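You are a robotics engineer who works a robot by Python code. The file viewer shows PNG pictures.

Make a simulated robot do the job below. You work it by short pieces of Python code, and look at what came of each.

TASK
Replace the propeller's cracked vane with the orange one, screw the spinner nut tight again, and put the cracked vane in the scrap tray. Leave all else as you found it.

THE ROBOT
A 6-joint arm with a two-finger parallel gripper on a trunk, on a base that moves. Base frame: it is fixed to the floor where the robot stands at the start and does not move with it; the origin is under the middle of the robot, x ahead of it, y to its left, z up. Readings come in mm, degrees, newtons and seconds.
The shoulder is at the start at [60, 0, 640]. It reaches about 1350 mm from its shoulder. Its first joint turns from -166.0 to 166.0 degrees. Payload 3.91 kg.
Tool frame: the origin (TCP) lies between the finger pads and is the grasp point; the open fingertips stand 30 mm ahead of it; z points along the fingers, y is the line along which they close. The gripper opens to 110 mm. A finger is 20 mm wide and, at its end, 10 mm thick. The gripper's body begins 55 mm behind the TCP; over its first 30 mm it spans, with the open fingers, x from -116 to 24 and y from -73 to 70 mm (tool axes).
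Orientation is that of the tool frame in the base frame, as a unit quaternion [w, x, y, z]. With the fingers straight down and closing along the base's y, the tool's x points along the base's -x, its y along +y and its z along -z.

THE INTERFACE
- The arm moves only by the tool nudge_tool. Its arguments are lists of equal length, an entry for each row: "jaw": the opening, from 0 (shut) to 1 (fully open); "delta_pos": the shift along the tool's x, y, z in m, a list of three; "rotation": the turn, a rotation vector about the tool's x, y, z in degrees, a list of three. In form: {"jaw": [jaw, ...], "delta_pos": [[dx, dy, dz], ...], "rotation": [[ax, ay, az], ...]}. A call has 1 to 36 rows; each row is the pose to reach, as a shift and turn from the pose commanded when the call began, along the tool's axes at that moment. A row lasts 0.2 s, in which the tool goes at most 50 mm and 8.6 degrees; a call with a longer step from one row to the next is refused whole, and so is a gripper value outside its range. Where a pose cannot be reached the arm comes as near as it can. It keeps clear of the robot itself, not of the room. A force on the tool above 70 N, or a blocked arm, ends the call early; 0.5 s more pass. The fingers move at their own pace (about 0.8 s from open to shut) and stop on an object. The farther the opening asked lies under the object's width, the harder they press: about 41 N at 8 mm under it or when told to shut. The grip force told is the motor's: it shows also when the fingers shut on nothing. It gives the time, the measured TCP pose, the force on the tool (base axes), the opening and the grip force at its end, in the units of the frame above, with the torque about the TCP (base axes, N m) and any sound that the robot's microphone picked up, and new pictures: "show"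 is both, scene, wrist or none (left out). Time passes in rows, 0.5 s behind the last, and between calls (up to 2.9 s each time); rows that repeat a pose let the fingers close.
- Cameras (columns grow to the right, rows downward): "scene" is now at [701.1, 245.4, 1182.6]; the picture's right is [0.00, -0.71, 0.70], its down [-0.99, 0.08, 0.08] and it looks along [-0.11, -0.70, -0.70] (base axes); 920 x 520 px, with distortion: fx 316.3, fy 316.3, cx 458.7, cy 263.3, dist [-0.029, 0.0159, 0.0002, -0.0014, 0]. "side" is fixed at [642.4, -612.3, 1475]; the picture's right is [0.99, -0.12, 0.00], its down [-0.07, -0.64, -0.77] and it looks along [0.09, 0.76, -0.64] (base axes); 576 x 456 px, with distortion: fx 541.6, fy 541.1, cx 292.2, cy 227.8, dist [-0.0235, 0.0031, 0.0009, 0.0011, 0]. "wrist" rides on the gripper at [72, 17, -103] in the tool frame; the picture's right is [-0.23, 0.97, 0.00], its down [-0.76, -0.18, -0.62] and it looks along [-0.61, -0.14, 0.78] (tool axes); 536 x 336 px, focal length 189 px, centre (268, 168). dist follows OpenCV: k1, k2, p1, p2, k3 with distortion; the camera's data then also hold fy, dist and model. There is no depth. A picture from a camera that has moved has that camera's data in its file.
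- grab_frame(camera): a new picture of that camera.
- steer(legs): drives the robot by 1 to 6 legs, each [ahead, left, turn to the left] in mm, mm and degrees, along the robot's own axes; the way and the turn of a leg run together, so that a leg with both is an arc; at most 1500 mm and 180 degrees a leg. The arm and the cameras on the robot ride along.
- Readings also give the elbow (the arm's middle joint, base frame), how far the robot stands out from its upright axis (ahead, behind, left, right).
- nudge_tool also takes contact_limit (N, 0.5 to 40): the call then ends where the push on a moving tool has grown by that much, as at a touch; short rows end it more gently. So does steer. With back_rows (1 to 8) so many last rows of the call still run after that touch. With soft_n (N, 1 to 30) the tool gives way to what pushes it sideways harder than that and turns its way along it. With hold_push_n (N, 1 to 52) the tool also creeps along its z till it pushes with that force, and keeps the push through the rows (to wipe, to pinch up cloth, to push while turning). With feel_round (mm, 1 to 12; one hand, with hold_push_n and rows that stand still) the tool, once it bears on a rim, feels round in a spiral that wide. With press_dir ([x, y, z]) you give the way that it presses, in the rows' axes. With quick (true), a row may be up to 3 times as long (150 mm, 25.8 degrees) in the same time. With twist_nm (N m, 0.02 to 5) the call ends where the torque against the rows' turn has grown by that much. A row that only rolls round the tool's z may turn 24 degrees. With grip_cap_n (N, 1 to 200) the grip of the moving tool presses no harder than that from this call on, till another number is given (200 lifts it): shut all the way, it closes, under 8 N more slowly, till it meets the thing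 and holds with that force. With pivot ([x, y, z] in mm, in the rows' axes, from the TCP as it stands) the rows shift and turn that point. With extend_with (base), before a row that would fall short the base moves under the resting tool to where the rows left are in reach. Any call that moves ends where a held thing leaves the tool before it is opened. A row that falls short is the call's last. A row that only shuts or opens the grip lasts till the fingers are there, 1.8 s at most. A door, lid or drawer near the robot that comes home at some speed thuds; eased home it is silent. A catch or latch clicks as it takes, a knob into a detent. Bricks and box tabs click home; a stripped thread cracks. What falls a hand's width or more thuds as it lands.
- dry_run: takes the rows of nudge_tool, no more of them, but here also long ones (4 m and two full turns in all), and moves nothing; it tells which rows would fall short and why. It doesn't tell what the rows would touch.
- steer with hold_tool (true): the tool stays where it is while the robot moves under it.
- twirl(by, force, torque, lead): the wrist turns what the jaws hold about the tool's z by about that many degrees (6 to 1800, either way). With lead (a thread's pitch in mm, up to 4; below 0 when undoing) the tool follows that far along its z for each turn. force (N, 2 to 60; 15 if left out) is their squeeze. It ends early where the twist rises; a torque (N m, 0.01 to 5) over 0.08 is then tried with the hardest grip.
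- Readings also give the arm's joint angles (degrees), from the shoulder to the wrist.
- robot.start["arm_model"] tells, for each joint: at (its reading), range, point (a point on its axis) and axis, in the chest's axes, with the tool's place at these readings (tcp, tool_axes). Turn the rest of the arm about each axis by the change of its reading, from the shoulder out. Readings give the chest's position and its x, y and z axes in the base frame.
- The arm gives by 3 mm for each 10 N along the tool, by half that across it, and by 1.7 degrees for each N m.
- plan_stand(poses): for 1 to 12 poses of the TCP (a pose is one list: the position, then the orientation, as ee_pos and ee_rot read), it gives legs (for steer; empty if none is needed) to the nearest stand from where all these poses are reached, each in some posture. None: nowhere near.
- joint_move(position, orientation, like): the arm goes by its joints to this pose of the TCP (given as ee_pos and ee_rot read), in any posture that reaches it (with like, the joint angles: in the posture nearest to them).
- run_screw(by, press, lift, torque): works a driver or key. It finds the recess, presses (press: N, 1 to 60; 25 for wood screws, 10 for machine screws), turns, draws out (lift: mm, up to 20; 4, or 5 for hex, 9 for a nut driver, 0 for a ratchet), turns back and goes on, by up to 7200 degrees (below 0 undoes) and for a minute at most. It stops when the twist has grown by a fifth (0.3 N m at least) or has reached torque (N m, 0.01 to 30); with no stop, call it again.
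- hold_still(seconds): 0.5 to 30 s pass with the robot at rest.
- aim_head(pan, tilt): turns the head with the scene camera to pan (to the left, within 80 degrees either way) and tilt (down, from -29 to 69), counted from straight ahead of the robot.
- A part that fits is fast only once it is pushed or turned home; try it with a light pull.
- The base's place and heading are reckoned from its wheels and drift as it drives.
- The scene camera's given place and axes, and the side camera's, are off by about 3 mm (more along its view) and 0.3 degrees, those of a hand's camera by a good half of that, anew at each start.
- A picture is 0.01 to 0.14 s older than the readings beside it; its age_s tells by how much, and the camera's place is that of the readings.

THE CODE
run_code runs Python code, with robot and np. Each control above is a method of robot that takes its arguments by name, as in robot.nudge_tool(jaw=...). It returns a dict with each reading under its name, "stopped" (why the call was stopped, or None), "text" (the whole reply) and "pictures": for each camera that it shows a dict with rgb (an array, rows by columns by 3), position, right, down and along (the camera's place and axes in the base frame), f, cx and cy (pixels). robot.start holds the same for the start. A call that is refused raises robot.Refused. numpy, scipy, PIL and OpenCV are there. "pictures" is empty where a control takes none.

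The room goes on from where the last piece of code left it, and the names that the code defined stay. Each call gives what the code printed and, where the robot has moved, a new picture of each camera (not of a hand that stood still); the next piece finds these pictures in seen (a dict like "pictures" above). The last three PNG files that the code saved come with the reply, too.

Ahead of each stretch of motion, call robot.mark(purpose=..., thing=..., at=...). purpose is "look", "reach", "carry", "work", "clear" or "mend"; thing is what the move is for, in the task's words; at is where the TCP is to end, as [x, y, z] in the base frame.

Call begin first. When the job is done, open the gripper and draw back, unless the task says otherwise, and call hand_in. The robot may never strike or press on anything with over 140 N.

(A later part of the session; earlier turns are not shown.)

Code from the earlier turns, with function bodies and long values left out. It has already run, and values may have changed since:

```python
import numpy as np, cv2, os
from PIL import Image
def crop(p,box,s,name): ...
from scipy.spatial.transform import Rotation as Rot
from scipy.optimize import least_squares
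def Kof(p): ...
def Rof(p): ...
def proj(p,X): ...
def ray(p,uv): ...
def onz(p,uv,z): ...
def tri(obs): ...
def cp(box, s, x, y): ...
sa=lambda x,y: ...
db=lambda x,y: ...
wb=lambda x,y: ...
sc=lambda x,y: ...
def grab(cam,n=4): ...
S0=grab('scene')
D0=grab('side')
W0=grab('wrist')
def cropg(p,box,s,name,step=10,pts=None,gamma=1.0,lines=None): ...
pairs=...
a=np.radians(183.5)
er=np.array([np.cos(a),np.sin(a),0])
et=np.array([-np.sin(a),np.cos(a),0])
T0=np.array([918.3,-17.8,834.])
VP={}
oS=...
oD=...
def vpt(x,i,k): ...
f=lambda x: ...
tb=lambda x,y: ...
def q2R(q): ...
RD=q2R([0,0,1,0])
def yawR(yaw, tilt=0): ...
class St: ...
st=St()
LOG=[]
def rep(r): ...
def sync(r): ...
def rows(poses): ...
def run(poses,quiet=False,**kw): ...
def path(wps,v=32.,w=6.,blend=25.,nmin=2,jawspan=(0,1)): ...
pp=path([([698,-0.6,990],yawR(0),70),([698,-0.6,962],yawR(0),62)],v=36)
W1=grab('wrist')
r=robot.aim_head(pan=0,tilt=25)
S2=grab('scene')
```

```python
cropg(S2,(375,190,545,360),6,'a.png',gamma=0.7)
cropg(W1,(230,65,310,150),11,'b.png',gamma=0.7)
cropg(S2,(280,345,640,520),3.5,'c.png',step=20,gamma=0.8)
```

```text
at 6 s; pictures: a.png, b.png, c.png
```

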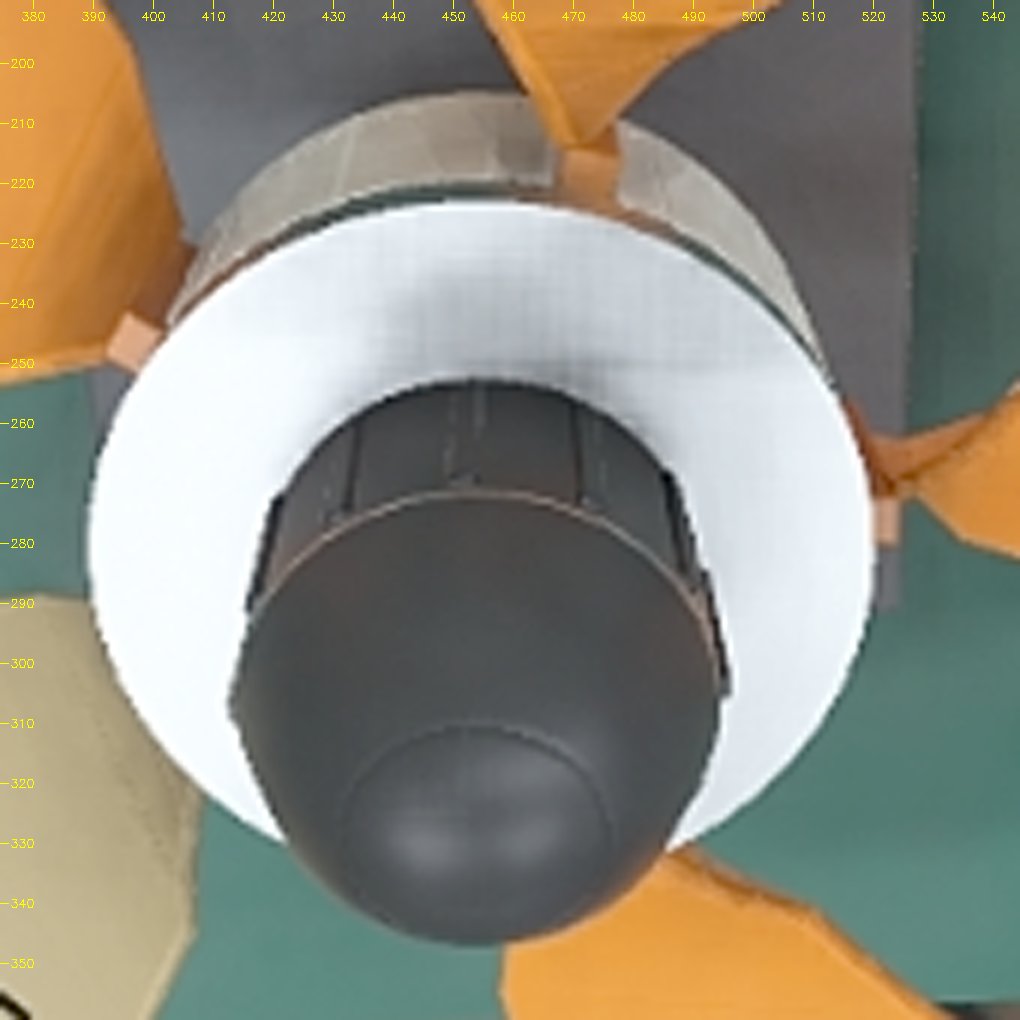

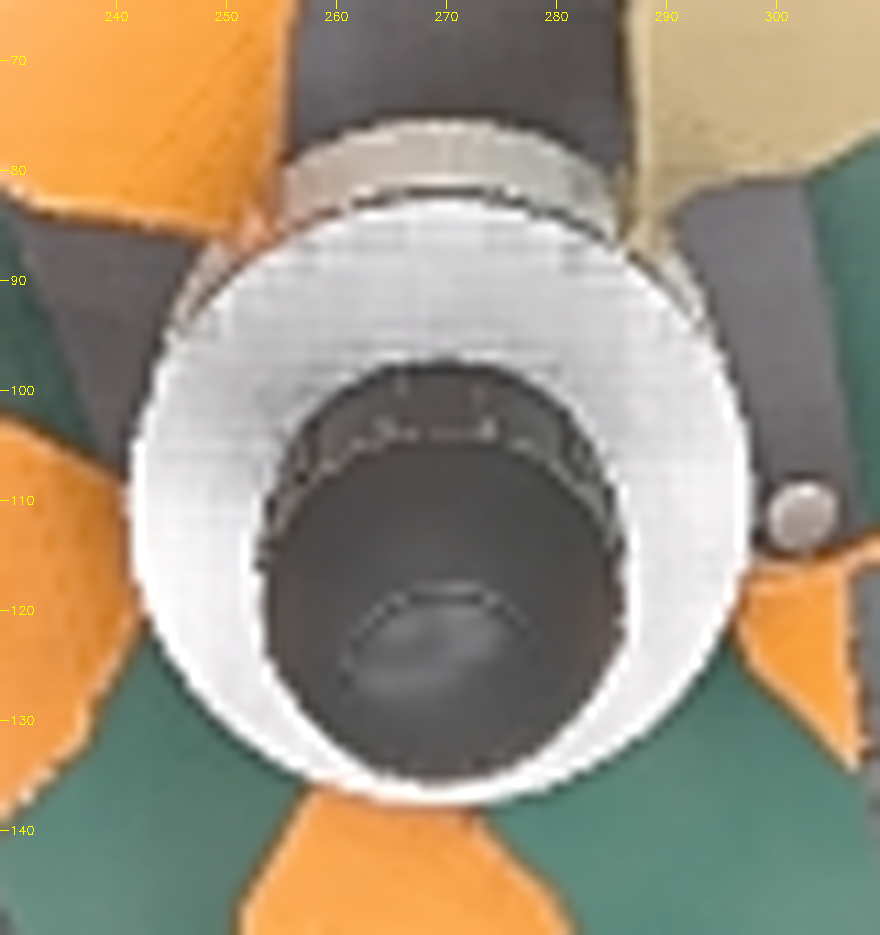

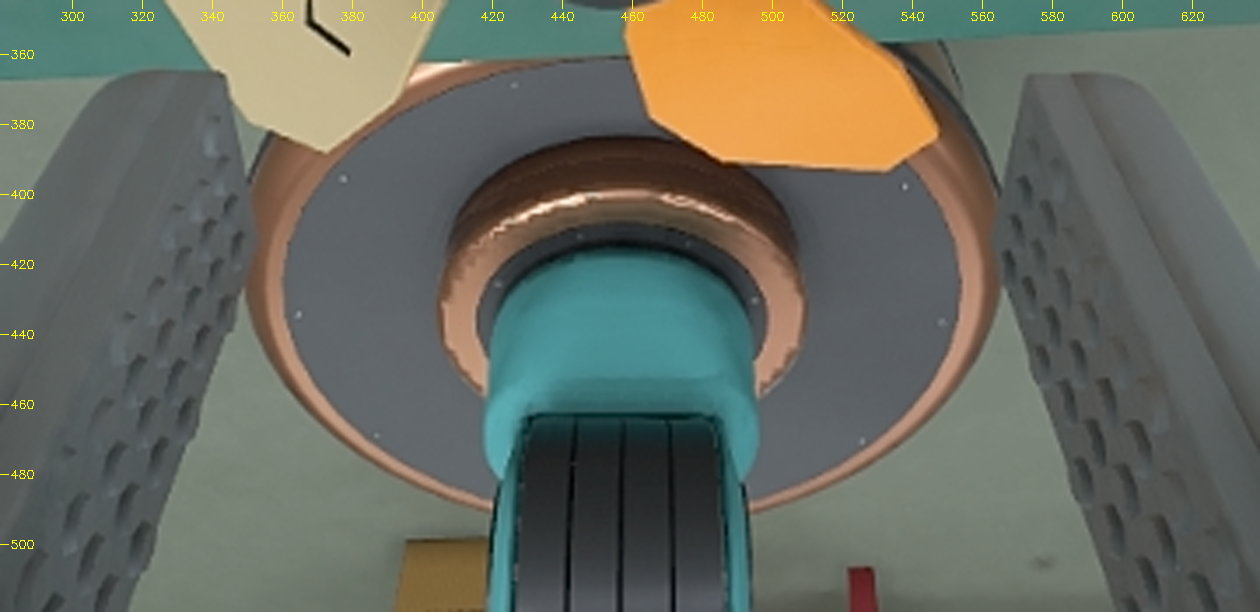

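```python
from scipy.ndimage import map_coordinates
def T2B(r,x): return np.array(r['ee_pos'])+q2R(r['ee_rot']).apply(x)
R2=st.last
w=R2['gripper_width']/2
for nm,p in (('S',S2),('W',W1)):
    print(nm,[ (x,y,proj(p,T2B(R2,[x,y*w,30]))[0].round(1).tolist()) for x in(-10,10) for y in (1,-1)])
def circ(c,rad,ang): 
    a=np.radians(ang); return np.c_[c[0]+rad*np.cos(a),c[1]+rad*np.sin(a),np.full(len(a),c[2])]
def edges(p,c,rad,ang,sign=-1,half=4,ch=None,thr=15):
    g=p['rgb'].astype(float); g=g.min(2) if ch is None else ch(g)
    A=proj(p,circ(c,rad,ang)); B=proj(p,circ(c,rad+1,ang)); 
    Tn=proj(p,circ(c,rad,ang+1))-A; N=np.c_[Tn[:,1],-Tn[:,0]]; N/=np.linalg.norm(N,axis=1)[:,None]; N*=np.sign(((B-A)*N).sum(1))[:,None]
    out=[]
    s=np.arange(-half,half+.01,.25)
    for a_,n in zip(A,N):
        q=a_+s[:,None]*n; v=map_coordinates(g,[q[:,1],q[:,0]],order=3,mode='nearest') if False else map_coordinates(g,[q[:,1],q[:,0]],order=1,mode='nearest')
        d=sign*(v[4:]-v[:-4]); i=np.argmax(d)
        if d[i]<thr or i<2 or i>len(d)-3: continue
        wv=np.clip(d[max(0,i-4):i+5]-0.5*d[i],0,None); ss=s[2:-2][max(0,i-4):i+5]
        out.append(a_+n*(wv*ss).sum()/wv.sum())
    return np.array(out)
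def circres(p,E,c,rad):
    X=np.array([onz(p,e,c[2]) for e in E]); d=np.linalg.norm(X-p['position'],axis=1)
    return (np.linalg.norm(X[:,:2]-c[:2],axis=1)-rad)*p['f']/d
c=np.array([698,-0.6,877.]);rad=30
for it in range(3):
    ES=edges(S2,c,rad,np.arange(-135,135,5.),half=6 if it==0 else 3,thr=40); EW=edges(W1,c,rad,np.arange(0,360,6.),half=3,thr=30)
    rr=least_squares(lambda x:np.r_[circres(S2,ES,x[:3],x[3]),circres(W1,EW,x[:3],x[3])],np.r_[c,rad],loss='soft_l1',f_scale=.3)
    c,rad=rr.x[:3],rr.x[3]; print(rr.x.round(2),len(ES),len(EW),np.std(rr.fun).round(2))
for nm,p,E in (('S',S2,ES),('W',W1,EW)):
    rr=least_squares(lambda x:circres(p,E,x[:3],rad),c,loss='soft_l1',f_scale=.3); print(nm,rr.x.round(2),np.std(rr.fun).round(2))
cropg(W1,(195,100,375,200),6,'b.png',gamma=0.7,pts=[proj(W1,T2B(R2,[x,y*w,30]))[0] for x in(-10,10) for y in (1,-1)])
cropg(S2,(280,345,640,520),3.5,'c.png',step=20,gamma=0.8,pts=[proj(S2,T2B(R2,[x,y*w,z]))[0] for x in(-10,10) for y in (1,-1) for z in (30,20,10,0)])
```

```text
S [(-10, 1, [343.5, 356.4]), (-10, -1, [566.0, 356.3]), (10, 1, [353.6, 407.5]), (10, -1, [556.2, 407.3])]
W [(-10, 1, [307.0, 137.7]), (-10, -1, [233.6, 152.1]), (10, 1, [304.4, 114.3]), (10, -1, [225.0, 131.3])]
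[6.9804e+02 3.0000e-02 8.8033e+02 2.8780e+01] 43 35 0.77
[6.9889e+02 5.0000e-02 8.8183e+02 2.8410e+01] 54 54 0.64
[6.9907e+02 5.0000e-02 8.8214e+02 2.8320e+01] 54 59 0.6
S [ 6.9904e+02 -2.0000e-02  8.8208e+02] 0.12
W [698.42   1.36 884.21] 0.24
at 6 s; pictures: b.png, c.png
```

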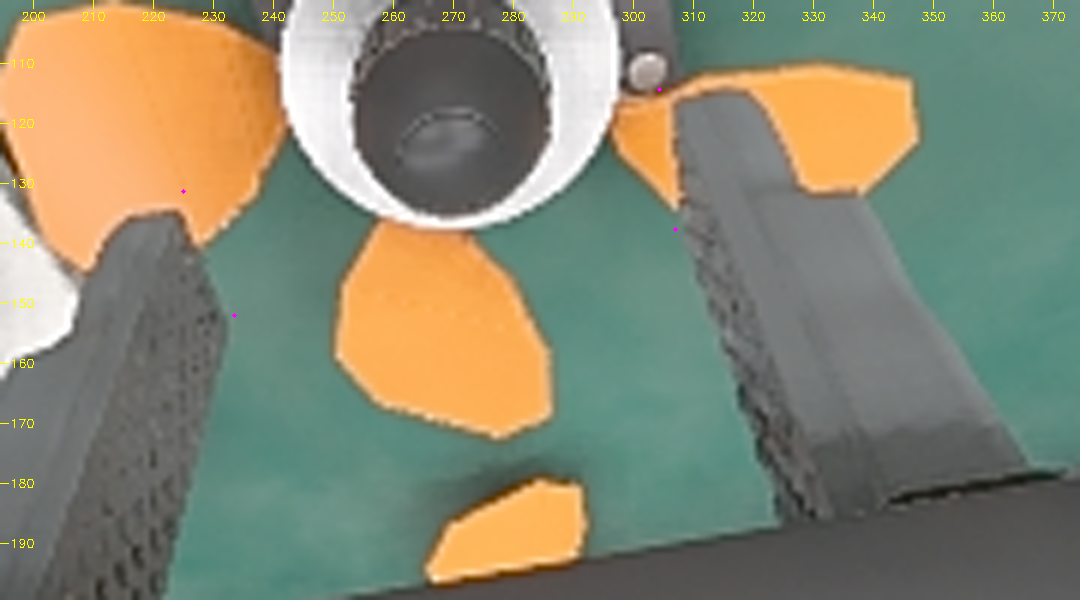

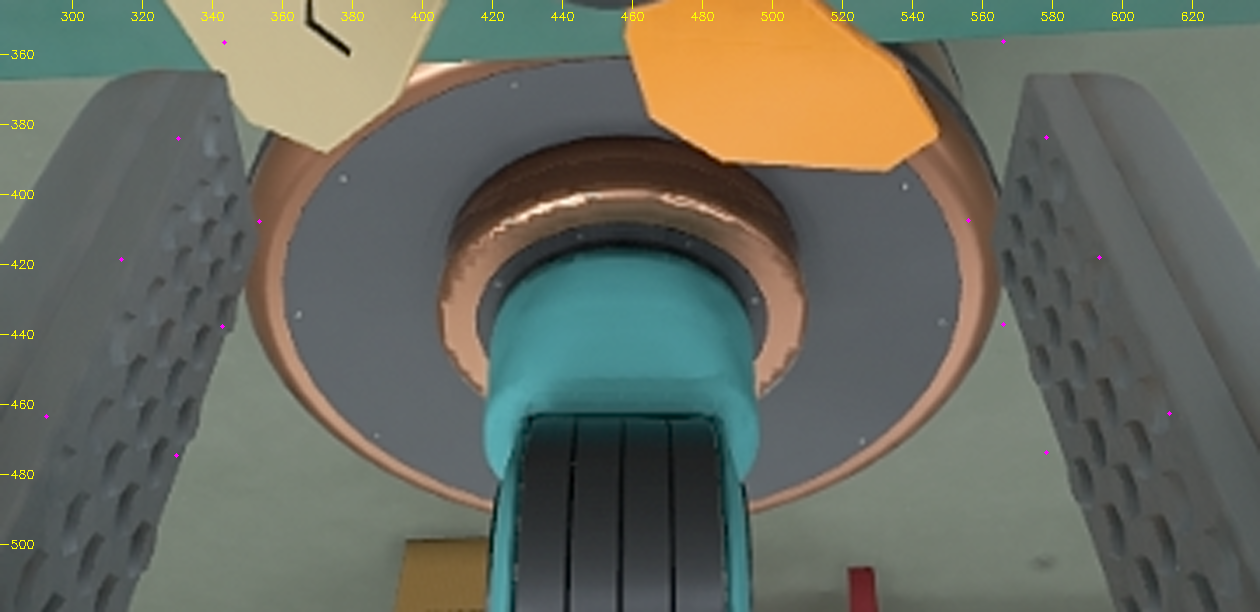

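```python
robot.mark(purpose='reach',thing='spinner nut',at=[698.6,0.8,912])
r=run(path([([698.6,0.8,945],yawR(0),52),([698.6,0.8,922],yawR(0),44)],v=18,blend=10)); sync(r); R3=r
S3=grab('scene');W3=grab('wrist')
cropg(S3,(330,210,590,450),4,'a.png',gamma=0.7,step=20)
cropg(W3,(215,80,325,190),8,'b.png',gamma=0.7)
```

```text
{'t': 7.5, 'ee_pos': [700.4, -1.6, 920.4], 'ee_rot': [0.001, 0.001, 1.0, 0.0], 'force': [0.5, 0.2, 0.0], 'ft_torque': [-0.02, -0.02, -0.02], 'gripper_width': 44.1, 'finger_force': 0.0, 'joint angles': [0.1, 4.7, 0.0, 100.4, 0.0, 74.5, -0.1], 'stopped': None}
   joints allow a turn about the tool's z of: [170.0, -170.0]
at 8 s; pictures: scene, wrist, side, a.png, b.png
```

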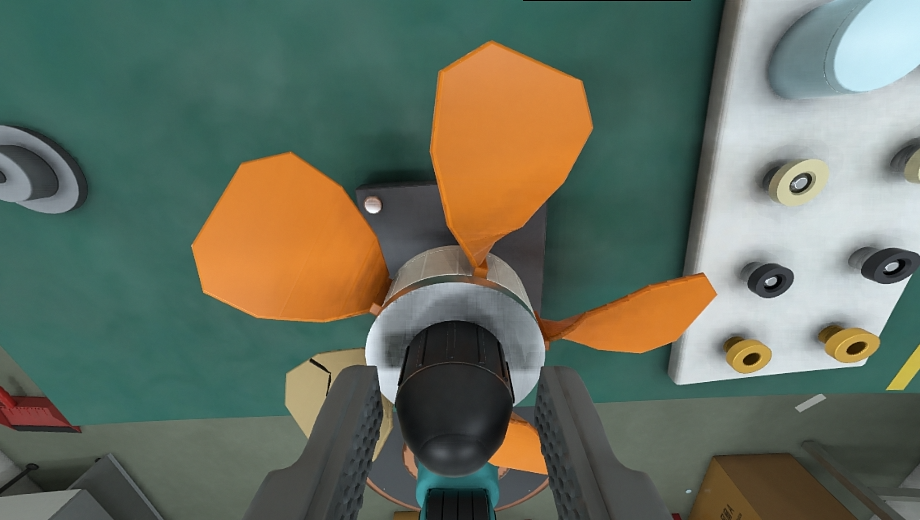

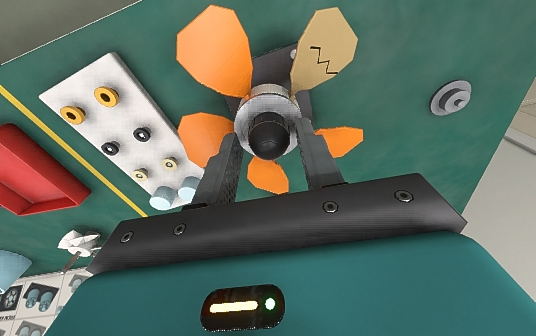

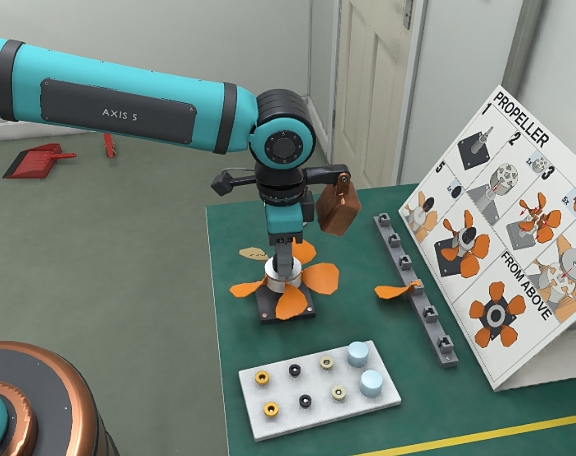

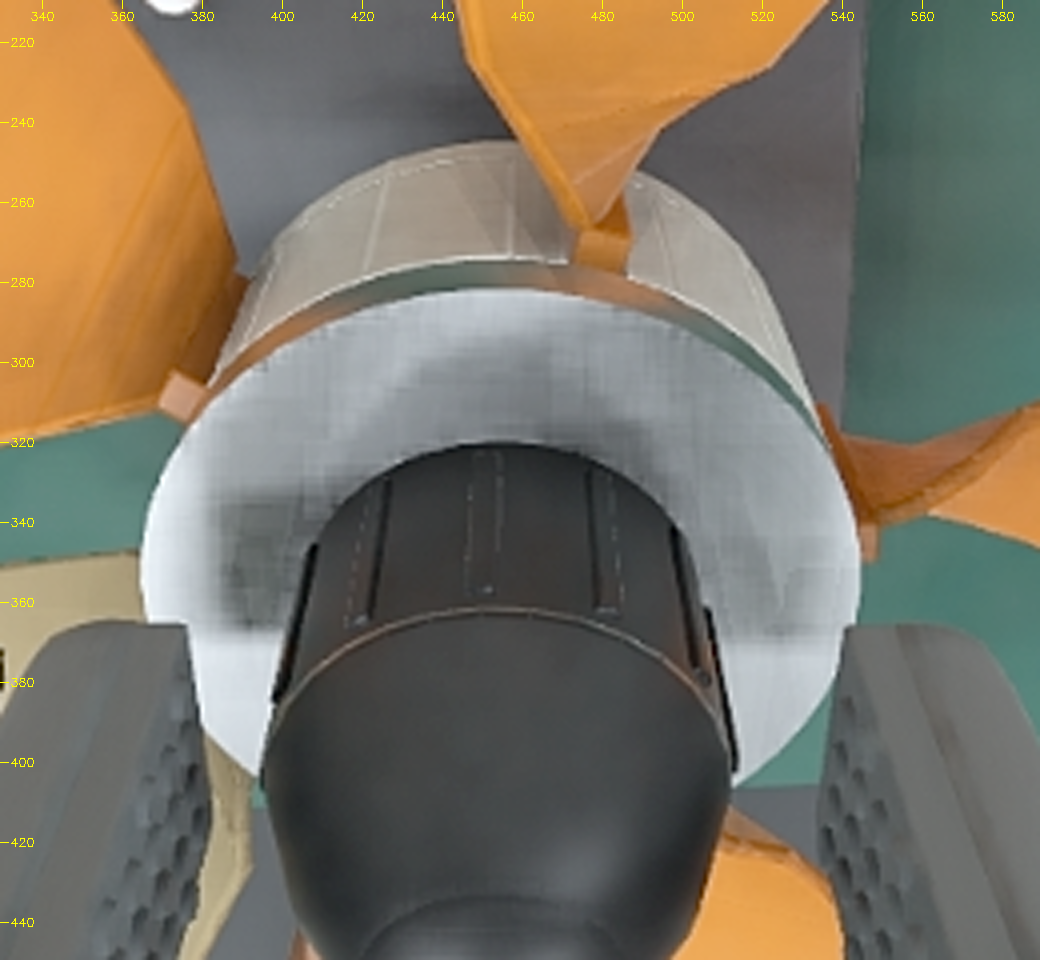

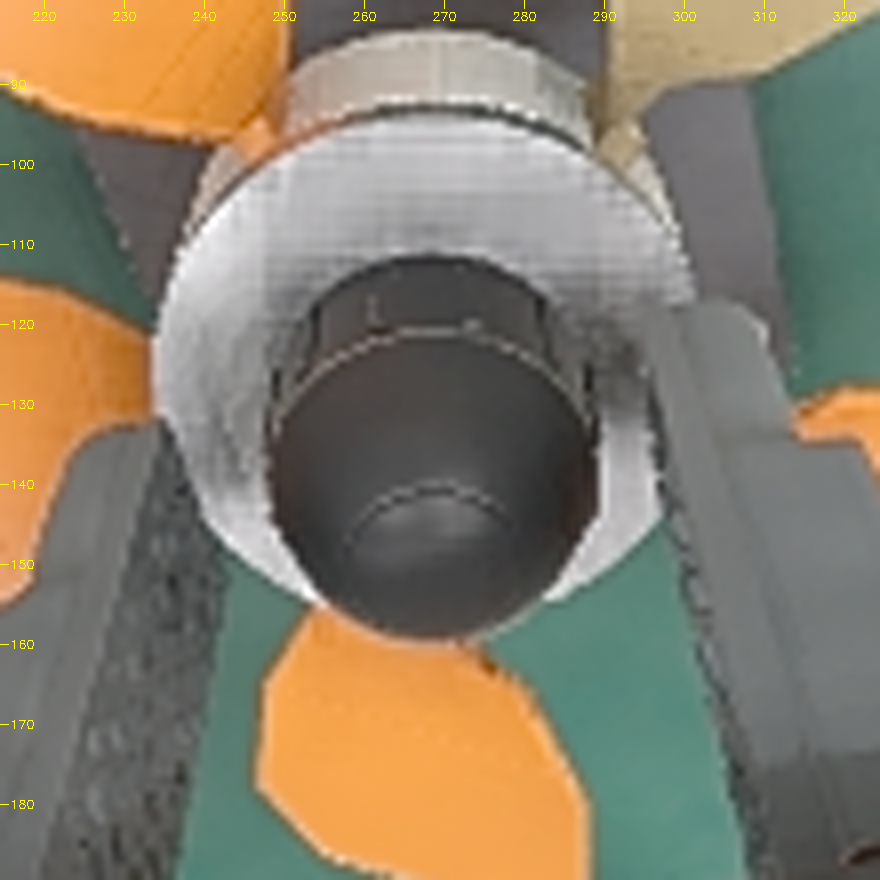

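```python
rad=29.
def fitc(p,c,rad,ang,thr=25,**k):
    c=np.array(c,float)
    for half in (7,3,2.5):
        E=edges(p,c,rad,ang,half=half,thr=thr,**k)
        rr=least_squares(lambda x:circres(p,E,x,rad),c,loss='soft_l1',f_scale=.3); c=rr.x
    keep=np.abs(rr.fun)<0.6
    return c,E[keep],np.std(rr.fun[keep])
cS3,ES3,s=fitc(S3,[699,0,882],28.3,np.arange(-100,100,3.)); print(cS3,len(ES3),s)
cW3,EW3,s=fitc(W3,[698.4,1.3,884],28.3,np.r_[np.arange(105,280,4.),np.arange(-60,-30,4.),np.arange(40,60,4.)]); print(cW3,len(EW3),s)
for nm,V in (('S',[(S2,ES),(S3,ES3)]),('W',[(W1,EW),(W3,EW3)])):
    rr=least_squares(lambda x:np.concatenate([circres(p,E,x[:3],x[3]) for p,E in V]),[699,0,880,29],loss='soft_l1',f_scale=.3); print(nm,rr.x.round(2),np.std(rr.fun).round(2))
cropg(S3,(330,210,590,450),4,'a.png',gamma=0.7,step=20,pts=ES3)
cropg(W3,(215,80,325,190),8,'b.png',gamma=0.7,pts=EW3)
for p,r_ in ((S2,R2),(S3,R3),(W1,R2),(W3,R3)):
    Rt=q2R(r_['ee_rot']); print(Rt.inv().apply(p['position']-r_['ee_pos']).round(2), Rt.inv().apply(p['along']).round(4), r_['ee_rot'])
```

```text
[6.99209809e+02 1.72101029e-01 8.80965136e+02] 62 0.18462413188007068
[698.43182337   1.53205389 883.86167227] 43 0.18878178509952825
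S [6.9710e+02 1.4000e-01 8.7863e+02 2.9150e+01] 0.23
W [699.26   1.22 882.16  28.63] 0.23
[-70.35  -0.68 -38.48] [ 0.4212 -0.0034  0.907 ] [-0.002, 0.001, 1.0, 0.001]
[-68.78   0.74 -38.16] [ 0.421  -0.0013  0.9071] [0.001, 0.001, 1.0, 0.0]
[  70.45   17.77 -103.18] [-0.6083 -0.142   0.781 ] [-0.002, 0.001, 1.0, 0.001]
[  72.13   18.56 -103.54] [-0.6088 -0.139   0.781 ] [0.001, 0.001, 1.0, 0.0]
at 8 s; pictures: a.png, b.png
```

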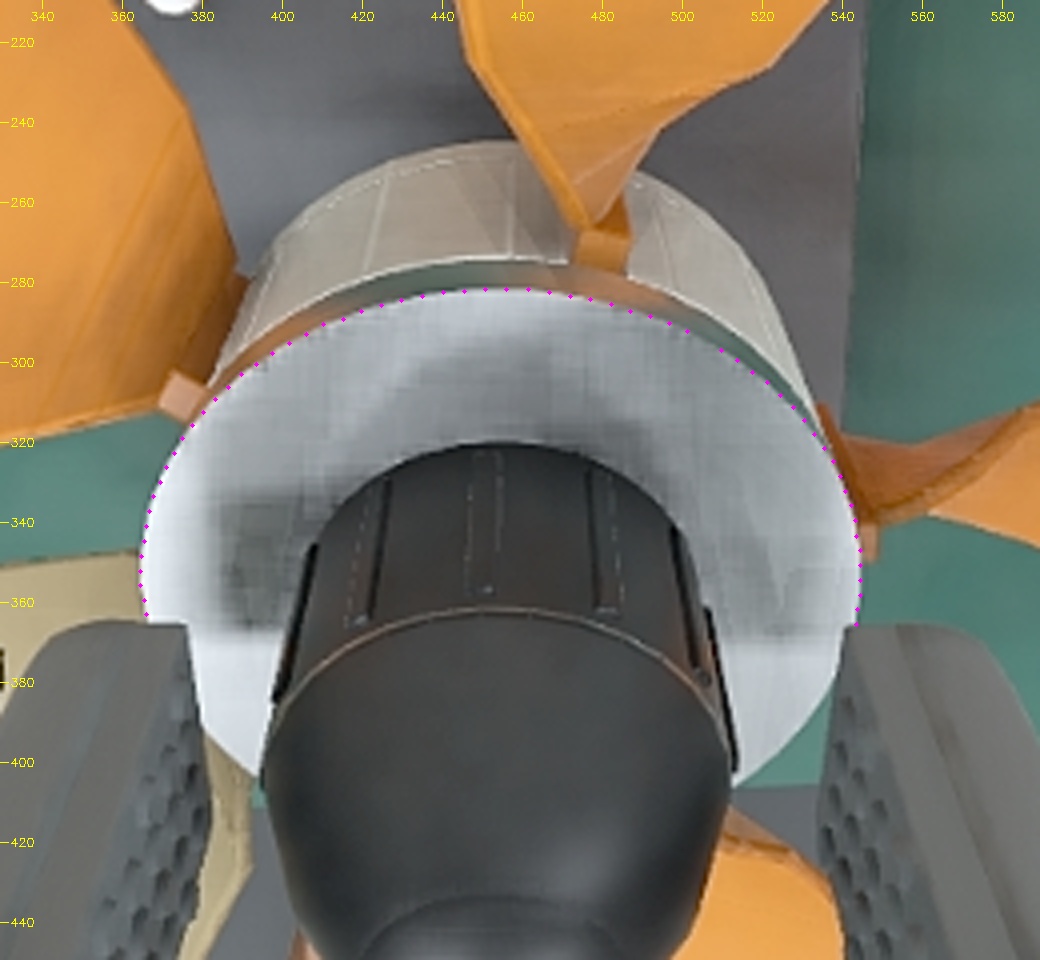

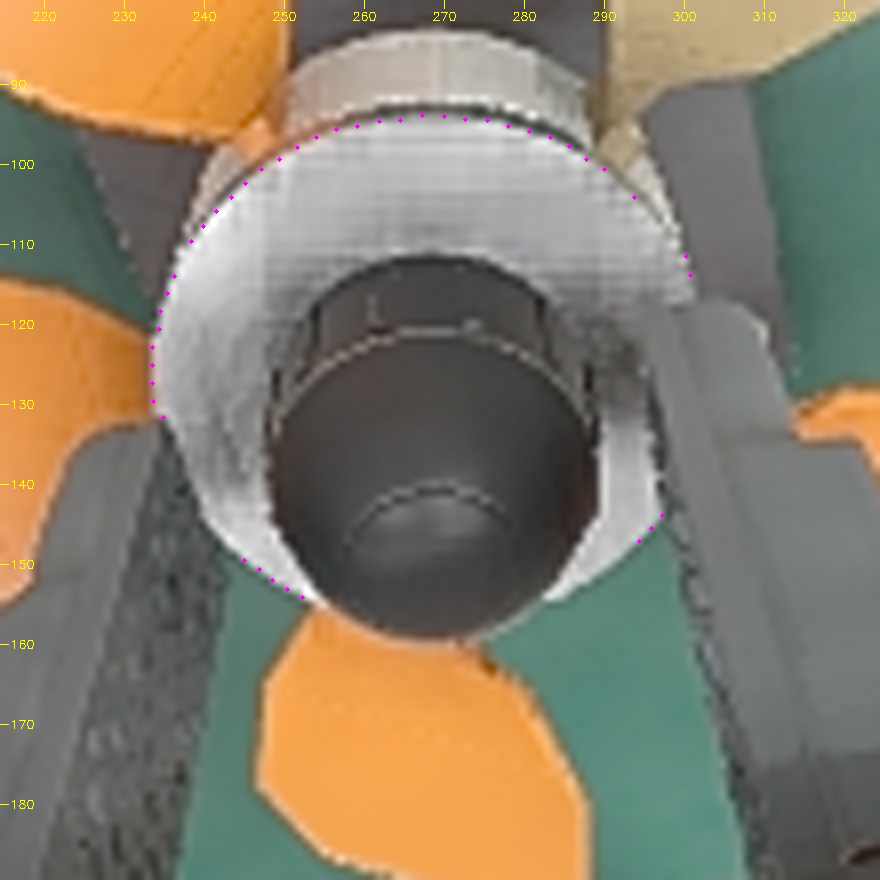

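```python
def hs(ims): 
    H=max(i.shape[0] for i in ims); return np.hstack([np.pad(i,((0,H-i.shape[0]),(0,4),(0,0))) for i in ims])
def vs(ims):
    H=max(i.shape[1] for i in ims); return np.vstack([np.pad(i,((0,4),(0,H-i.shape[1]),(0,0))) for i in ims])
Image.fromarray(vs([hs([cropg(S2,(310,355,365,425),8,None,gamma=.7),cropg(S2,(552,355,607,425),8,None,gamma=.7)]),hs([cropg(S3,(340,355,395,425),8,None,gamma=.7),cropg(S3,(522,355,577,425),8,None,gamma=.7)])])).save('a.png')
Image.fromarray(vs([hs([cropg(W0,(180,135,215,170),11,None,5,gamma=.7),cropg(W0,(330,100,365,135),11,None,5,gamma=.7)]),hs([cropg(W1,(205,127,240,162),11,None,5,gamma=.7),cropg(W1,(297,108,332,143),11,None,5,gamma=.7)]),hs([cropg(W3,(217,125,252,160),11,None,5,gamma=.7),cropg(W3,(285,110,320,145),11,None,5,gamma=.7)])])).save('b.png')
```

```text
at 8 s; pictures: a.png, b.png
```

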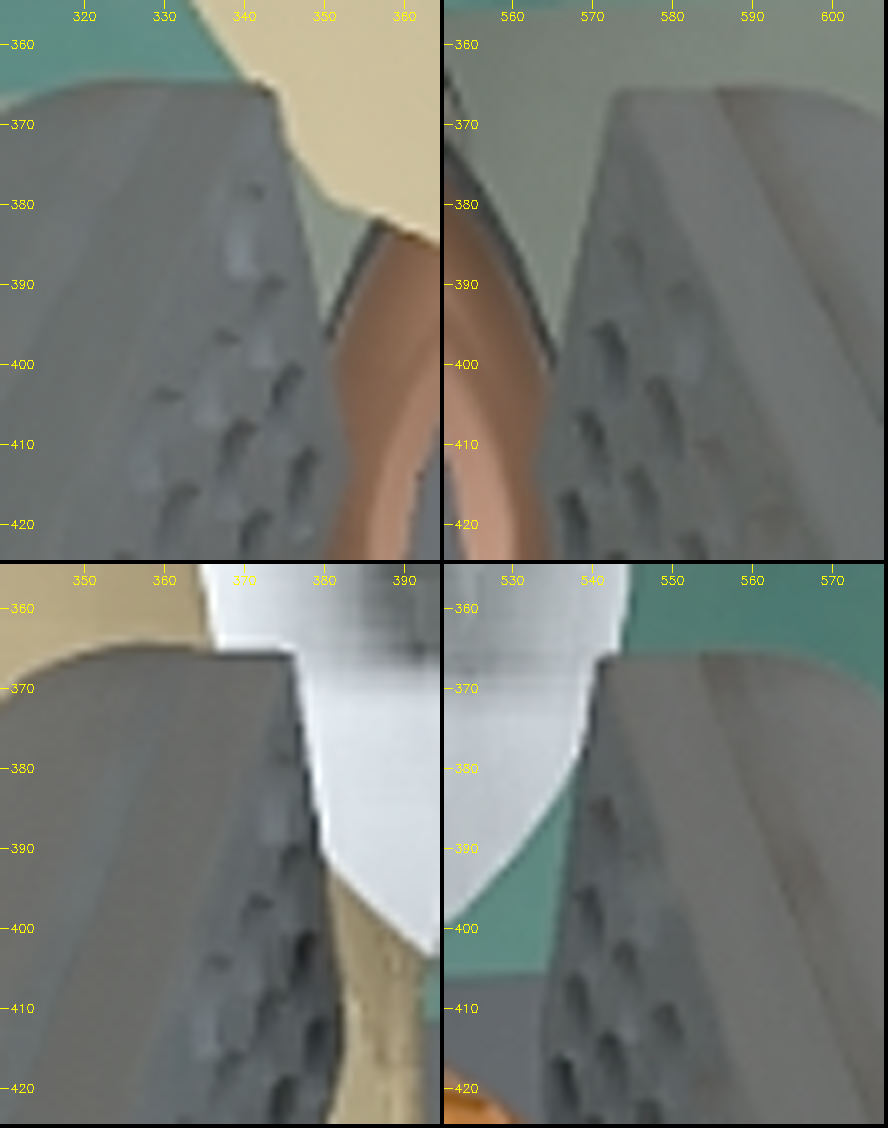

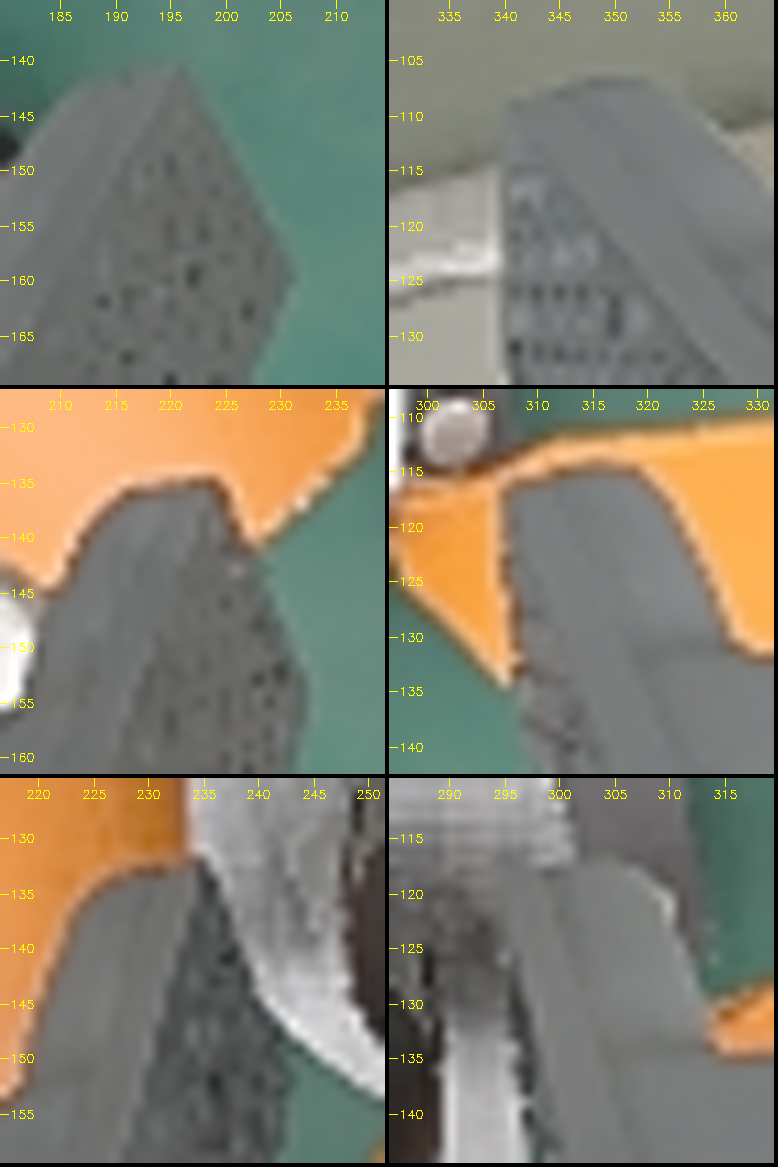

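```python
def corr(p,c):
    q=dict(p); R=Rof(p); q['position']=p['position']+R.T@c[:3]; Rn=Rot.from_rotvec(np.radians(c[3:])).as_matrix().T@R
    q['right'],q['down'],q['along']=Rn; return q
def toolfrom(Wp,A):
    R=Rof(Wp).T; return Wp['position']+R@A[:3], Rot.from_matrix(R)*Rot.from_rotvec(A[3:])
READ=[(W0,robot.start),(W1,R2),(W3,R3)]
def Aof(Wp,r):
    R=Rof(Wp); return np.r_[R@(np.array(r['ee_pos'])-Wp['position']),(Rot.from_matrix(R)*q2R(r['ee_rot'])).as_rotvec()]
A0=np.mean([Aof(*x) for x in READ],0)
FO=[('s',S2,W1,61.9,[(-1,1,(343.7,365.3),.4),(-1,-1,(572.8,365.7),.4),(1,1,(353.6,414),1),(1,-1,(563,415),1)]),
    ('s',S3,W3,44.1,[(-1,1,(376.2,365.6),.4),(-1,-1,(540.7,365.8),.4),(1,1,(382.7,414),1),(1,-1,(533.4,415),1)]),
    ('w',W0,W0,109.8,[(1,-1,(195.8,140.2),.4),(-1,-1,(206.5,159.5),.6),(1,1,(339.5,108.8),.4)]),
    ('w',W1,W1,61.9,[(1,-1,(224.3,134.3),.4),(-1,-1,(232.7,153.5),.8),(1,1,(306.5,116),.4)]),
    ('w',W3,W3,44.1,[(1,-1,(234.7,131.6),.4),(-1,-1,(243,151.5),.8),(1,1,(294.7,118.3),.5)])]
_,ES0,s=fitc(S0,[698,-.5,877],29,np.r_[np.arange(20,170,5.),np.arange(-50,20,5.),np.arange(170,230,5.)]);print(_,s,len(ES0))
CO=[('s',S2,ES),('s',S3,ES3),('w',W1,EW),('w',W3,EW3),('s',S0,ES0)]
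def unpack(x): return dict(s=x[:6],w=x[6:12],A=A0+np.r_[x[12:15],np.radians(x[15:18])],fa=x[18],fg=x[19],fz=x[20],wc=x[21:24],wr=x[24])
def bres(x):
    u=unpack(x); out=[u['s']/[2,2,3.5,.25,.25,.25],u['w']/[1.2,1.2,2,.15,.15,.15],[(u['fa']-10)/1,(u['fz']-30)/.3,u['fg']/1]]
    for Wp,r_ in READ:
        d=Aof(Wp,r_)-u['A']; out+= [d[:3]/.8,np.degrees(d[3:])/.15]
    out.append((-Rot.from_rotvec(u['A'][3:]).inv().apply(u['A'][:3])-[72,17,-103])/.35)
    for cam,p,Wp,op,L in FO:
        tp,tR=toolfrom(Wp,u['A']); q=corr(p,u[cam])
        for sx,sy,uv,sg in L: out.append((proj(q,tp+tR.apply([sx*u['fa'],sy*(op/2+u['fg']),u['fz']]))[0]-uv)/sg)
    for cam,p,E in CO: out.append(circres(corr(p,u[cam]),E[::2],u['wc'],u['wr'])/.6)
    return np.concatenate(out)
x0=np.r_[np.zeros(18),10,.5,30,698.5,.5,879,29]
rb=least_squares(bres,x0); U=unpack(rb.x); sd=np.sqrt(np.diag(np.linalg.inv(rb.jac.T@rb.jac)))
np.set_printoptions(suppress=True,precision=3,linewidth=160)
print(rb.x.round(2));print(sd.round(2)); print(np.std(rb.fun),np.abs(rb.fun).max())
tp,tR=toolfrom(W3,U['A']); print(tp,(RD.inv()*tR).as_rotvec(degrees=True), 'washer in tool',tR.inv().apply(U['wc']-tp))
```

```text
[6.97007933e+02 1.10438511e-01 8.79419309e+02] 0.10745688132890056 56
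[ -0.76  -3.19  -0.67   0.1   -0.09  -0.1   -0.01  -0.61   1.72  -0.01   0.01   0.12   0.57   0.16  -0.24   0.07  -0.02  -0.03   9.69   0.87  30.02 700.83
   1.03 878.33  28.98]
[0.38 0.39 0.48 0.06 0.07 0.12 0.45 0.45 0.61 0.12 0.12 0.11 0.28 0.28 0.26 0.08 0.08 0.08 0.1  0.12 0.27 0.31 0.3  0.36 0.1 ]
0.5986543222824401 2.5063550833181125
[700.189  -0.289 920.771] [-0.026 -0.14   0.034] washer in tool [-0.54   1.298 42.448]
at 8 s; pictures: none, as the robot has not moved
```

```python
def snap(n=2):
    Wp=grab('wrist',n); Sp=grab('scene',n)
    st.p,st.R=toolfrom(Wp,U['A'])
    return corr(Sp,U['s']),corr(Wp,U['w']),Sp,Wp
def pose():
    Wp=grab('wrist',1); st.p,st.R=toolfrom(Wp,U['A'])
    e=(st.R*RD.inv()).as_euler('xyz',degrees=True)
    print('   tool',st.p.round(2),'rpy',e.round(2)); return st.p,st.R
pose()
AX=U['wc'][:2].copy()
r=run(path([([AX[0],AX[1],910.5],yawR(0),42)],v=6,blend=2),contact_limit=5); pose()
s,w,S4,W4=snap(); R4=r
c4,E4,sd_=fitc(s,U['wc'],U['wr'],np.arange(-80,80,3.)); print(c4,sd_,st.R.inv().apply(c4-st.p))
```

```text
tool [700.19  -0.29 920.77] rpy [ 0.03 -0.14 -0.03]
{'t': 8.8, 'ee_pos': [701.3, 0.1, 912.9], 'ee_rot': [0.0, 0.001, 1.0, 0.0], 'force': [0.6, -0.6, -0.1], 'ft_torque': [-0.01, -0.01, 0.0], 'gripper_width': 41.9, 'finger_force': 0.1, 'joint angles': [-0.1, 5.1, 0.0, 101.0, 0.0, 73.6, 0.1], 'stopped': None}
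   joints allow a turn about the tool's z of: [170.0, -170.0]
   tool [699.66   1.49 911.46] rpy [ 0.01  0.03 -0.1 ]
[700.801   0.976 878.383] 0.1657476650087409 [-1.156 -0.517 33.081]
at 9 s; pictures: scene, wrist, side
```

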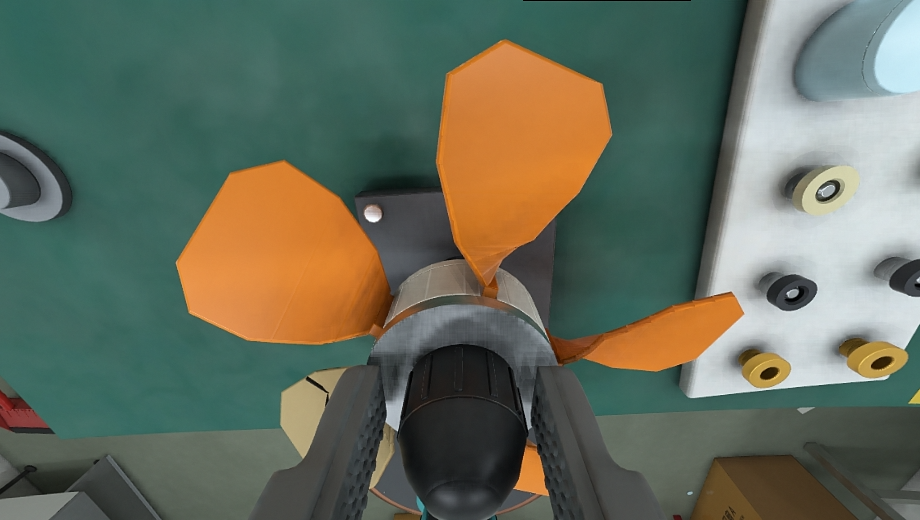

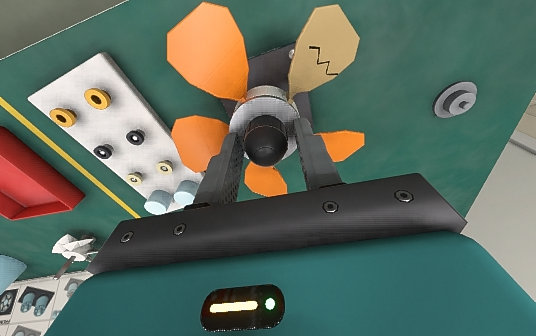

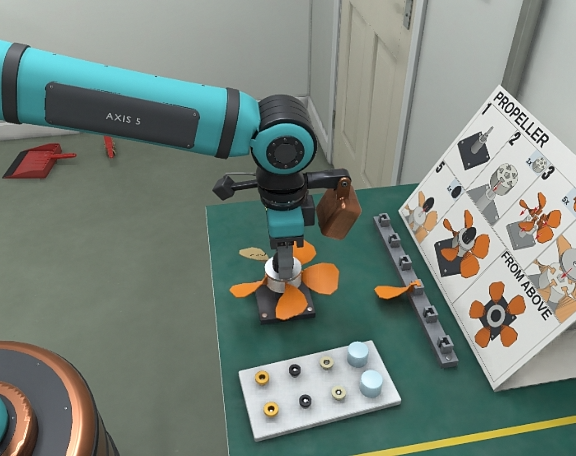

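```python
robot.mark(purpose='work',thing='spinner nut',at=[700.8,1.0,911])
p0=st.p+[0.6,-0.5,-0.6]; R0=st.R
r=run([(p0,R0,36),(p0,R0,0),(p0,R0,0),(p0,R0,0)]); pose()
p0=st.p;R0=st.R
r=run([(p0,R0*Rot.from_euler('z',-a,degrees=True),0) for a in (1.5,3,4.5,6,6,6)],twist_nm=1.5); pose()
s,w,S5,W5=snap()
```

```text
{'t': 10.2, 'ee_pos': [701.2, 0.6, 909.8], 'ee_rot': [-0.001, 0.0, 1.0, 0.0], 'force': [-0.2, -0.2, 0.7], 'ft_torque': [0.01, -0.04, 0.02], 'gripper_width': 30.6, 'finger_force': 41.3, 'joint angles': [0.0, 5.1, 0.0, 101.1, 0.0, 73.6, 0.0], 'stopped': None}
   mean force: [0.54, -0.07, 0.37] | joints allow a turn about the tool's z of: [170.0, -170.0]
   tool [701.     0.02 910.05] rpy [-0.07  0.06 -0.12]
{'t': 11.5, 'ee_pos': [701.2, 0.7, 909.8], 'ee_rot': [0.001, -0.051, 0.999, 0.001], 'force': [0.6, 1.2, 0.7], 'ft_torque': [-0.03, -0.03, -0.19], 'gripper_width': 30.6, 'finger_force': 40.9, 'joint angles': [0.0, 5.1, 0.0, 101.1, 0.0, 73.6, -5.8], 'stopped': None}
   mean force: [0.15, 0.45, 0.59] | joints allow a turn about the tool's z of: [170.0, -160.0]
   tool [700.69   1.07 910.46] rpy [0.01 0.04 5.89]
at 12 s; pictures: scene, wrist, side
```

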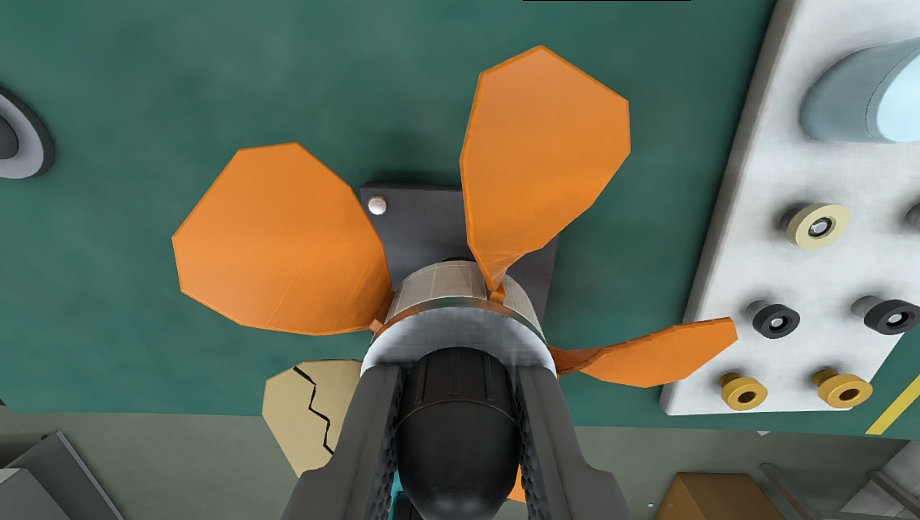

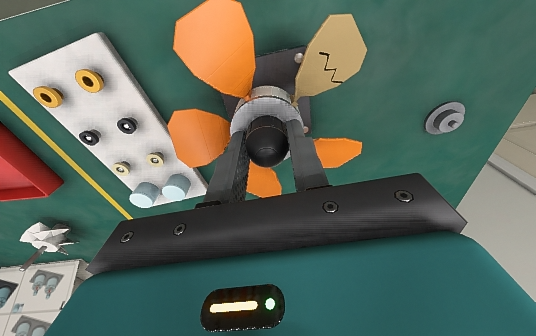

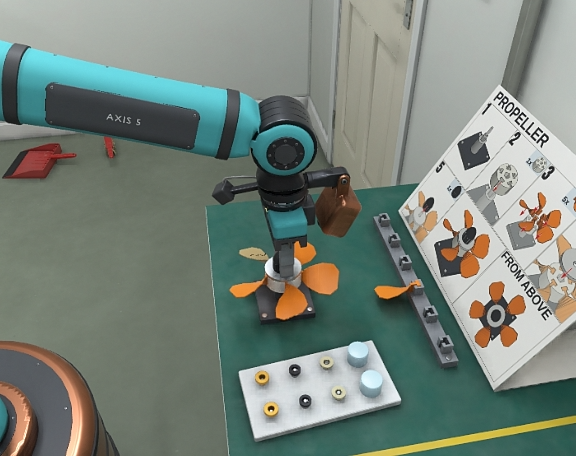

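```python
SN0=(s,w,st.p.copy(),st.R)
r=robot.twirl(by=-360,force=25,torque=0.8,lead=-1.5); rep(r); pose()
s,w,S6,W6=snap()
Image.fromarray(hs([cropg(SN0[0],(380,290,540,520),4,None,20,gamma=.55),cropg(s,(380,290,540,520),4,None,20,gamma=.55)])).save('a.png')
```

```text
{'t': 46.4, 'ee_pos': [699.3, 0.4, 911.6], 'ee_rot': [0.003, -0.054, 0.999, -0.002], 'force': [-0.1, -0.3, -0.2], 'ft_torque': [0.01, 0.01, -0.01], 'gripper_width': 48.1, 'finger_force': 0.0, 'joint angles': [0.0, 4.9, 0.0, 101.3, -0.1, 73.4, -6.2], 'stopped': None}
   mean force: [-0.11, -0.18, 0.15] | fingers rolled: -360.0 | strokes: 4
   tool [699.84   0.52 911.35] rpy [-0.21 -0.22  6.19]
at 46 s; pictures: scene, wrist, side, a.png
```

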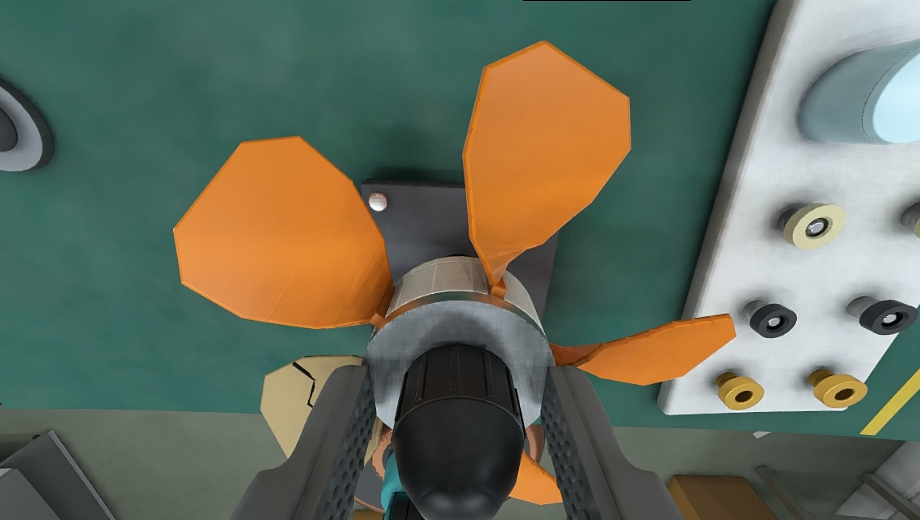

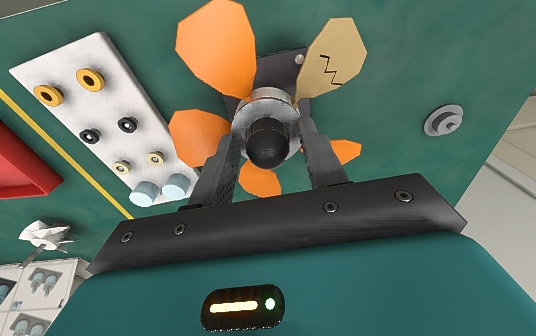

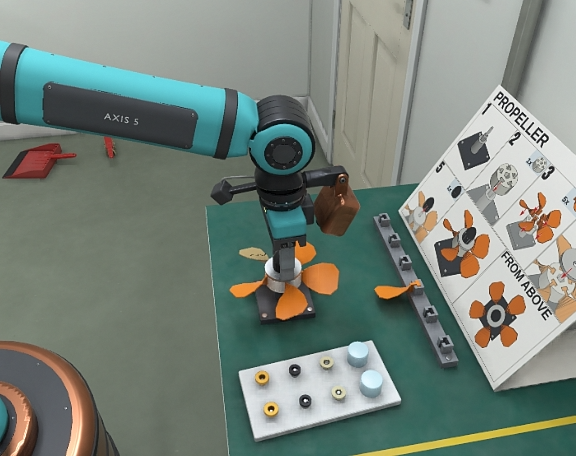

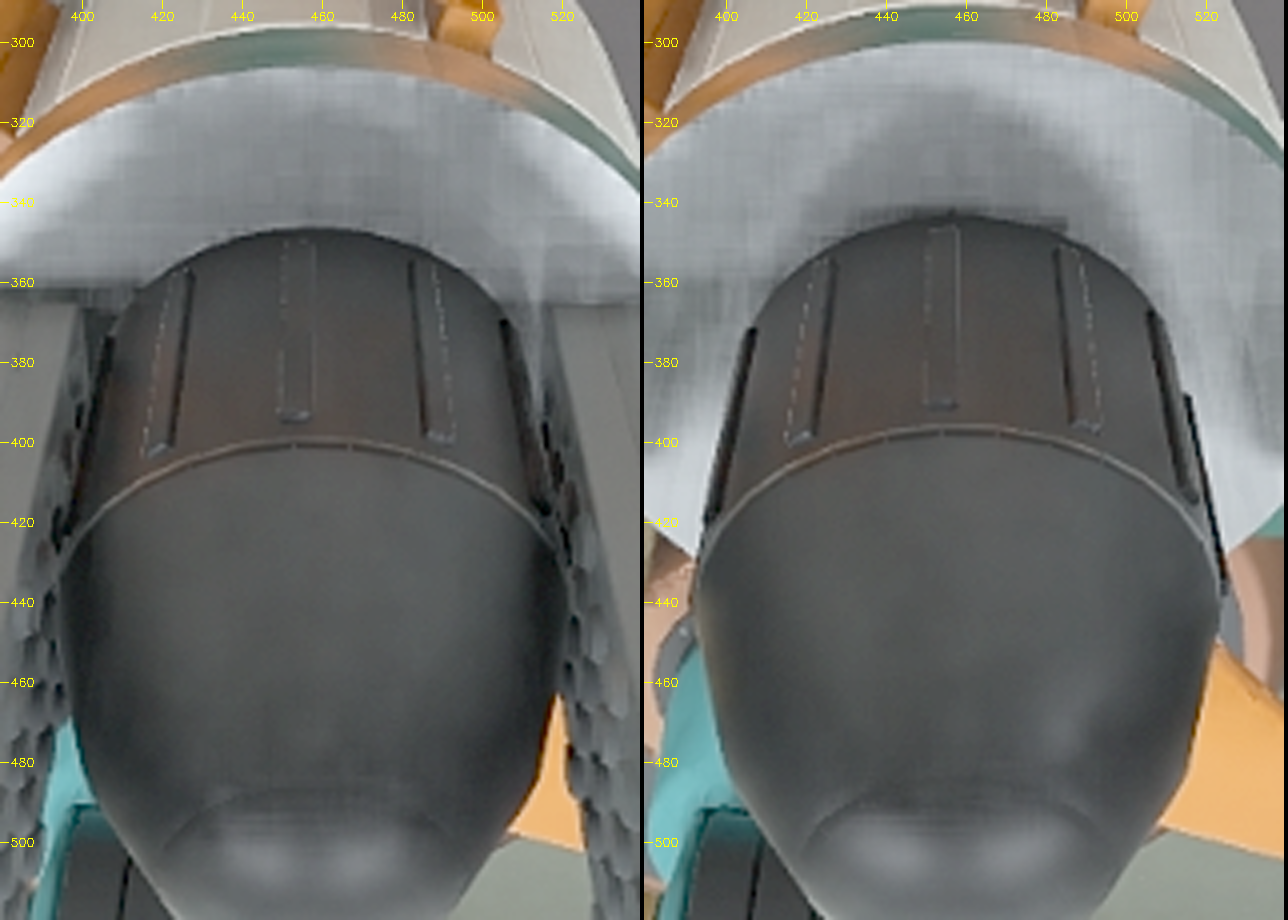

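```python
SN1=(s,w,st.p.copy(),st.R)
def nutz(s,z0=878.4):
    out=[]
    cw,_,sd=fitc(s,U['wc'],U['wr'],np.arange(-60,70,3.))
    c=np.r_[U['wc'][:2],z0]
    for half in (8,3):
        E=edges(s,c,15.,np.arange(-45,58,3.),sign=1,half=half,thr=10)
        rr=least_squares(lambda x:circres(s,E,np.r_[U['wc'][:2],x[0]],x[1]),[c[2],15.],loss='soft_l1',f_scale=.3)
        r2=least_squares(lambda x:circres(s,E,np.r_[U['wc'][:2],x[0]],15.),[c[2]],loss='soft_l1',f_scale=.3); c[2]=r2.x[0]
    return cw.round(2),rr.x.round(2),r2.x.round(2)
print(nutz(SN0[0])); print(nutz(SN1[0],880))
for s_,v in ((SN0[0],(456,400.2)),(SN1[0],(456,397))):
    rr=least_squares(lambda z:circres(s_,np.array([v]),np.r_[U['wc'][:2],z[0]],15.),[893.]); print(rr.x)
```

```text
(array([700.79,   1.18, 878.42]), array([878.34,  15.92]), array([877.09]))
(array([700.73,   1.19, 878.4 ]), array([879.09,  15.61]), array([878.15]))
[895.856]
[897.09]
at 46 s; pictures: none, as the robot has not moved
```

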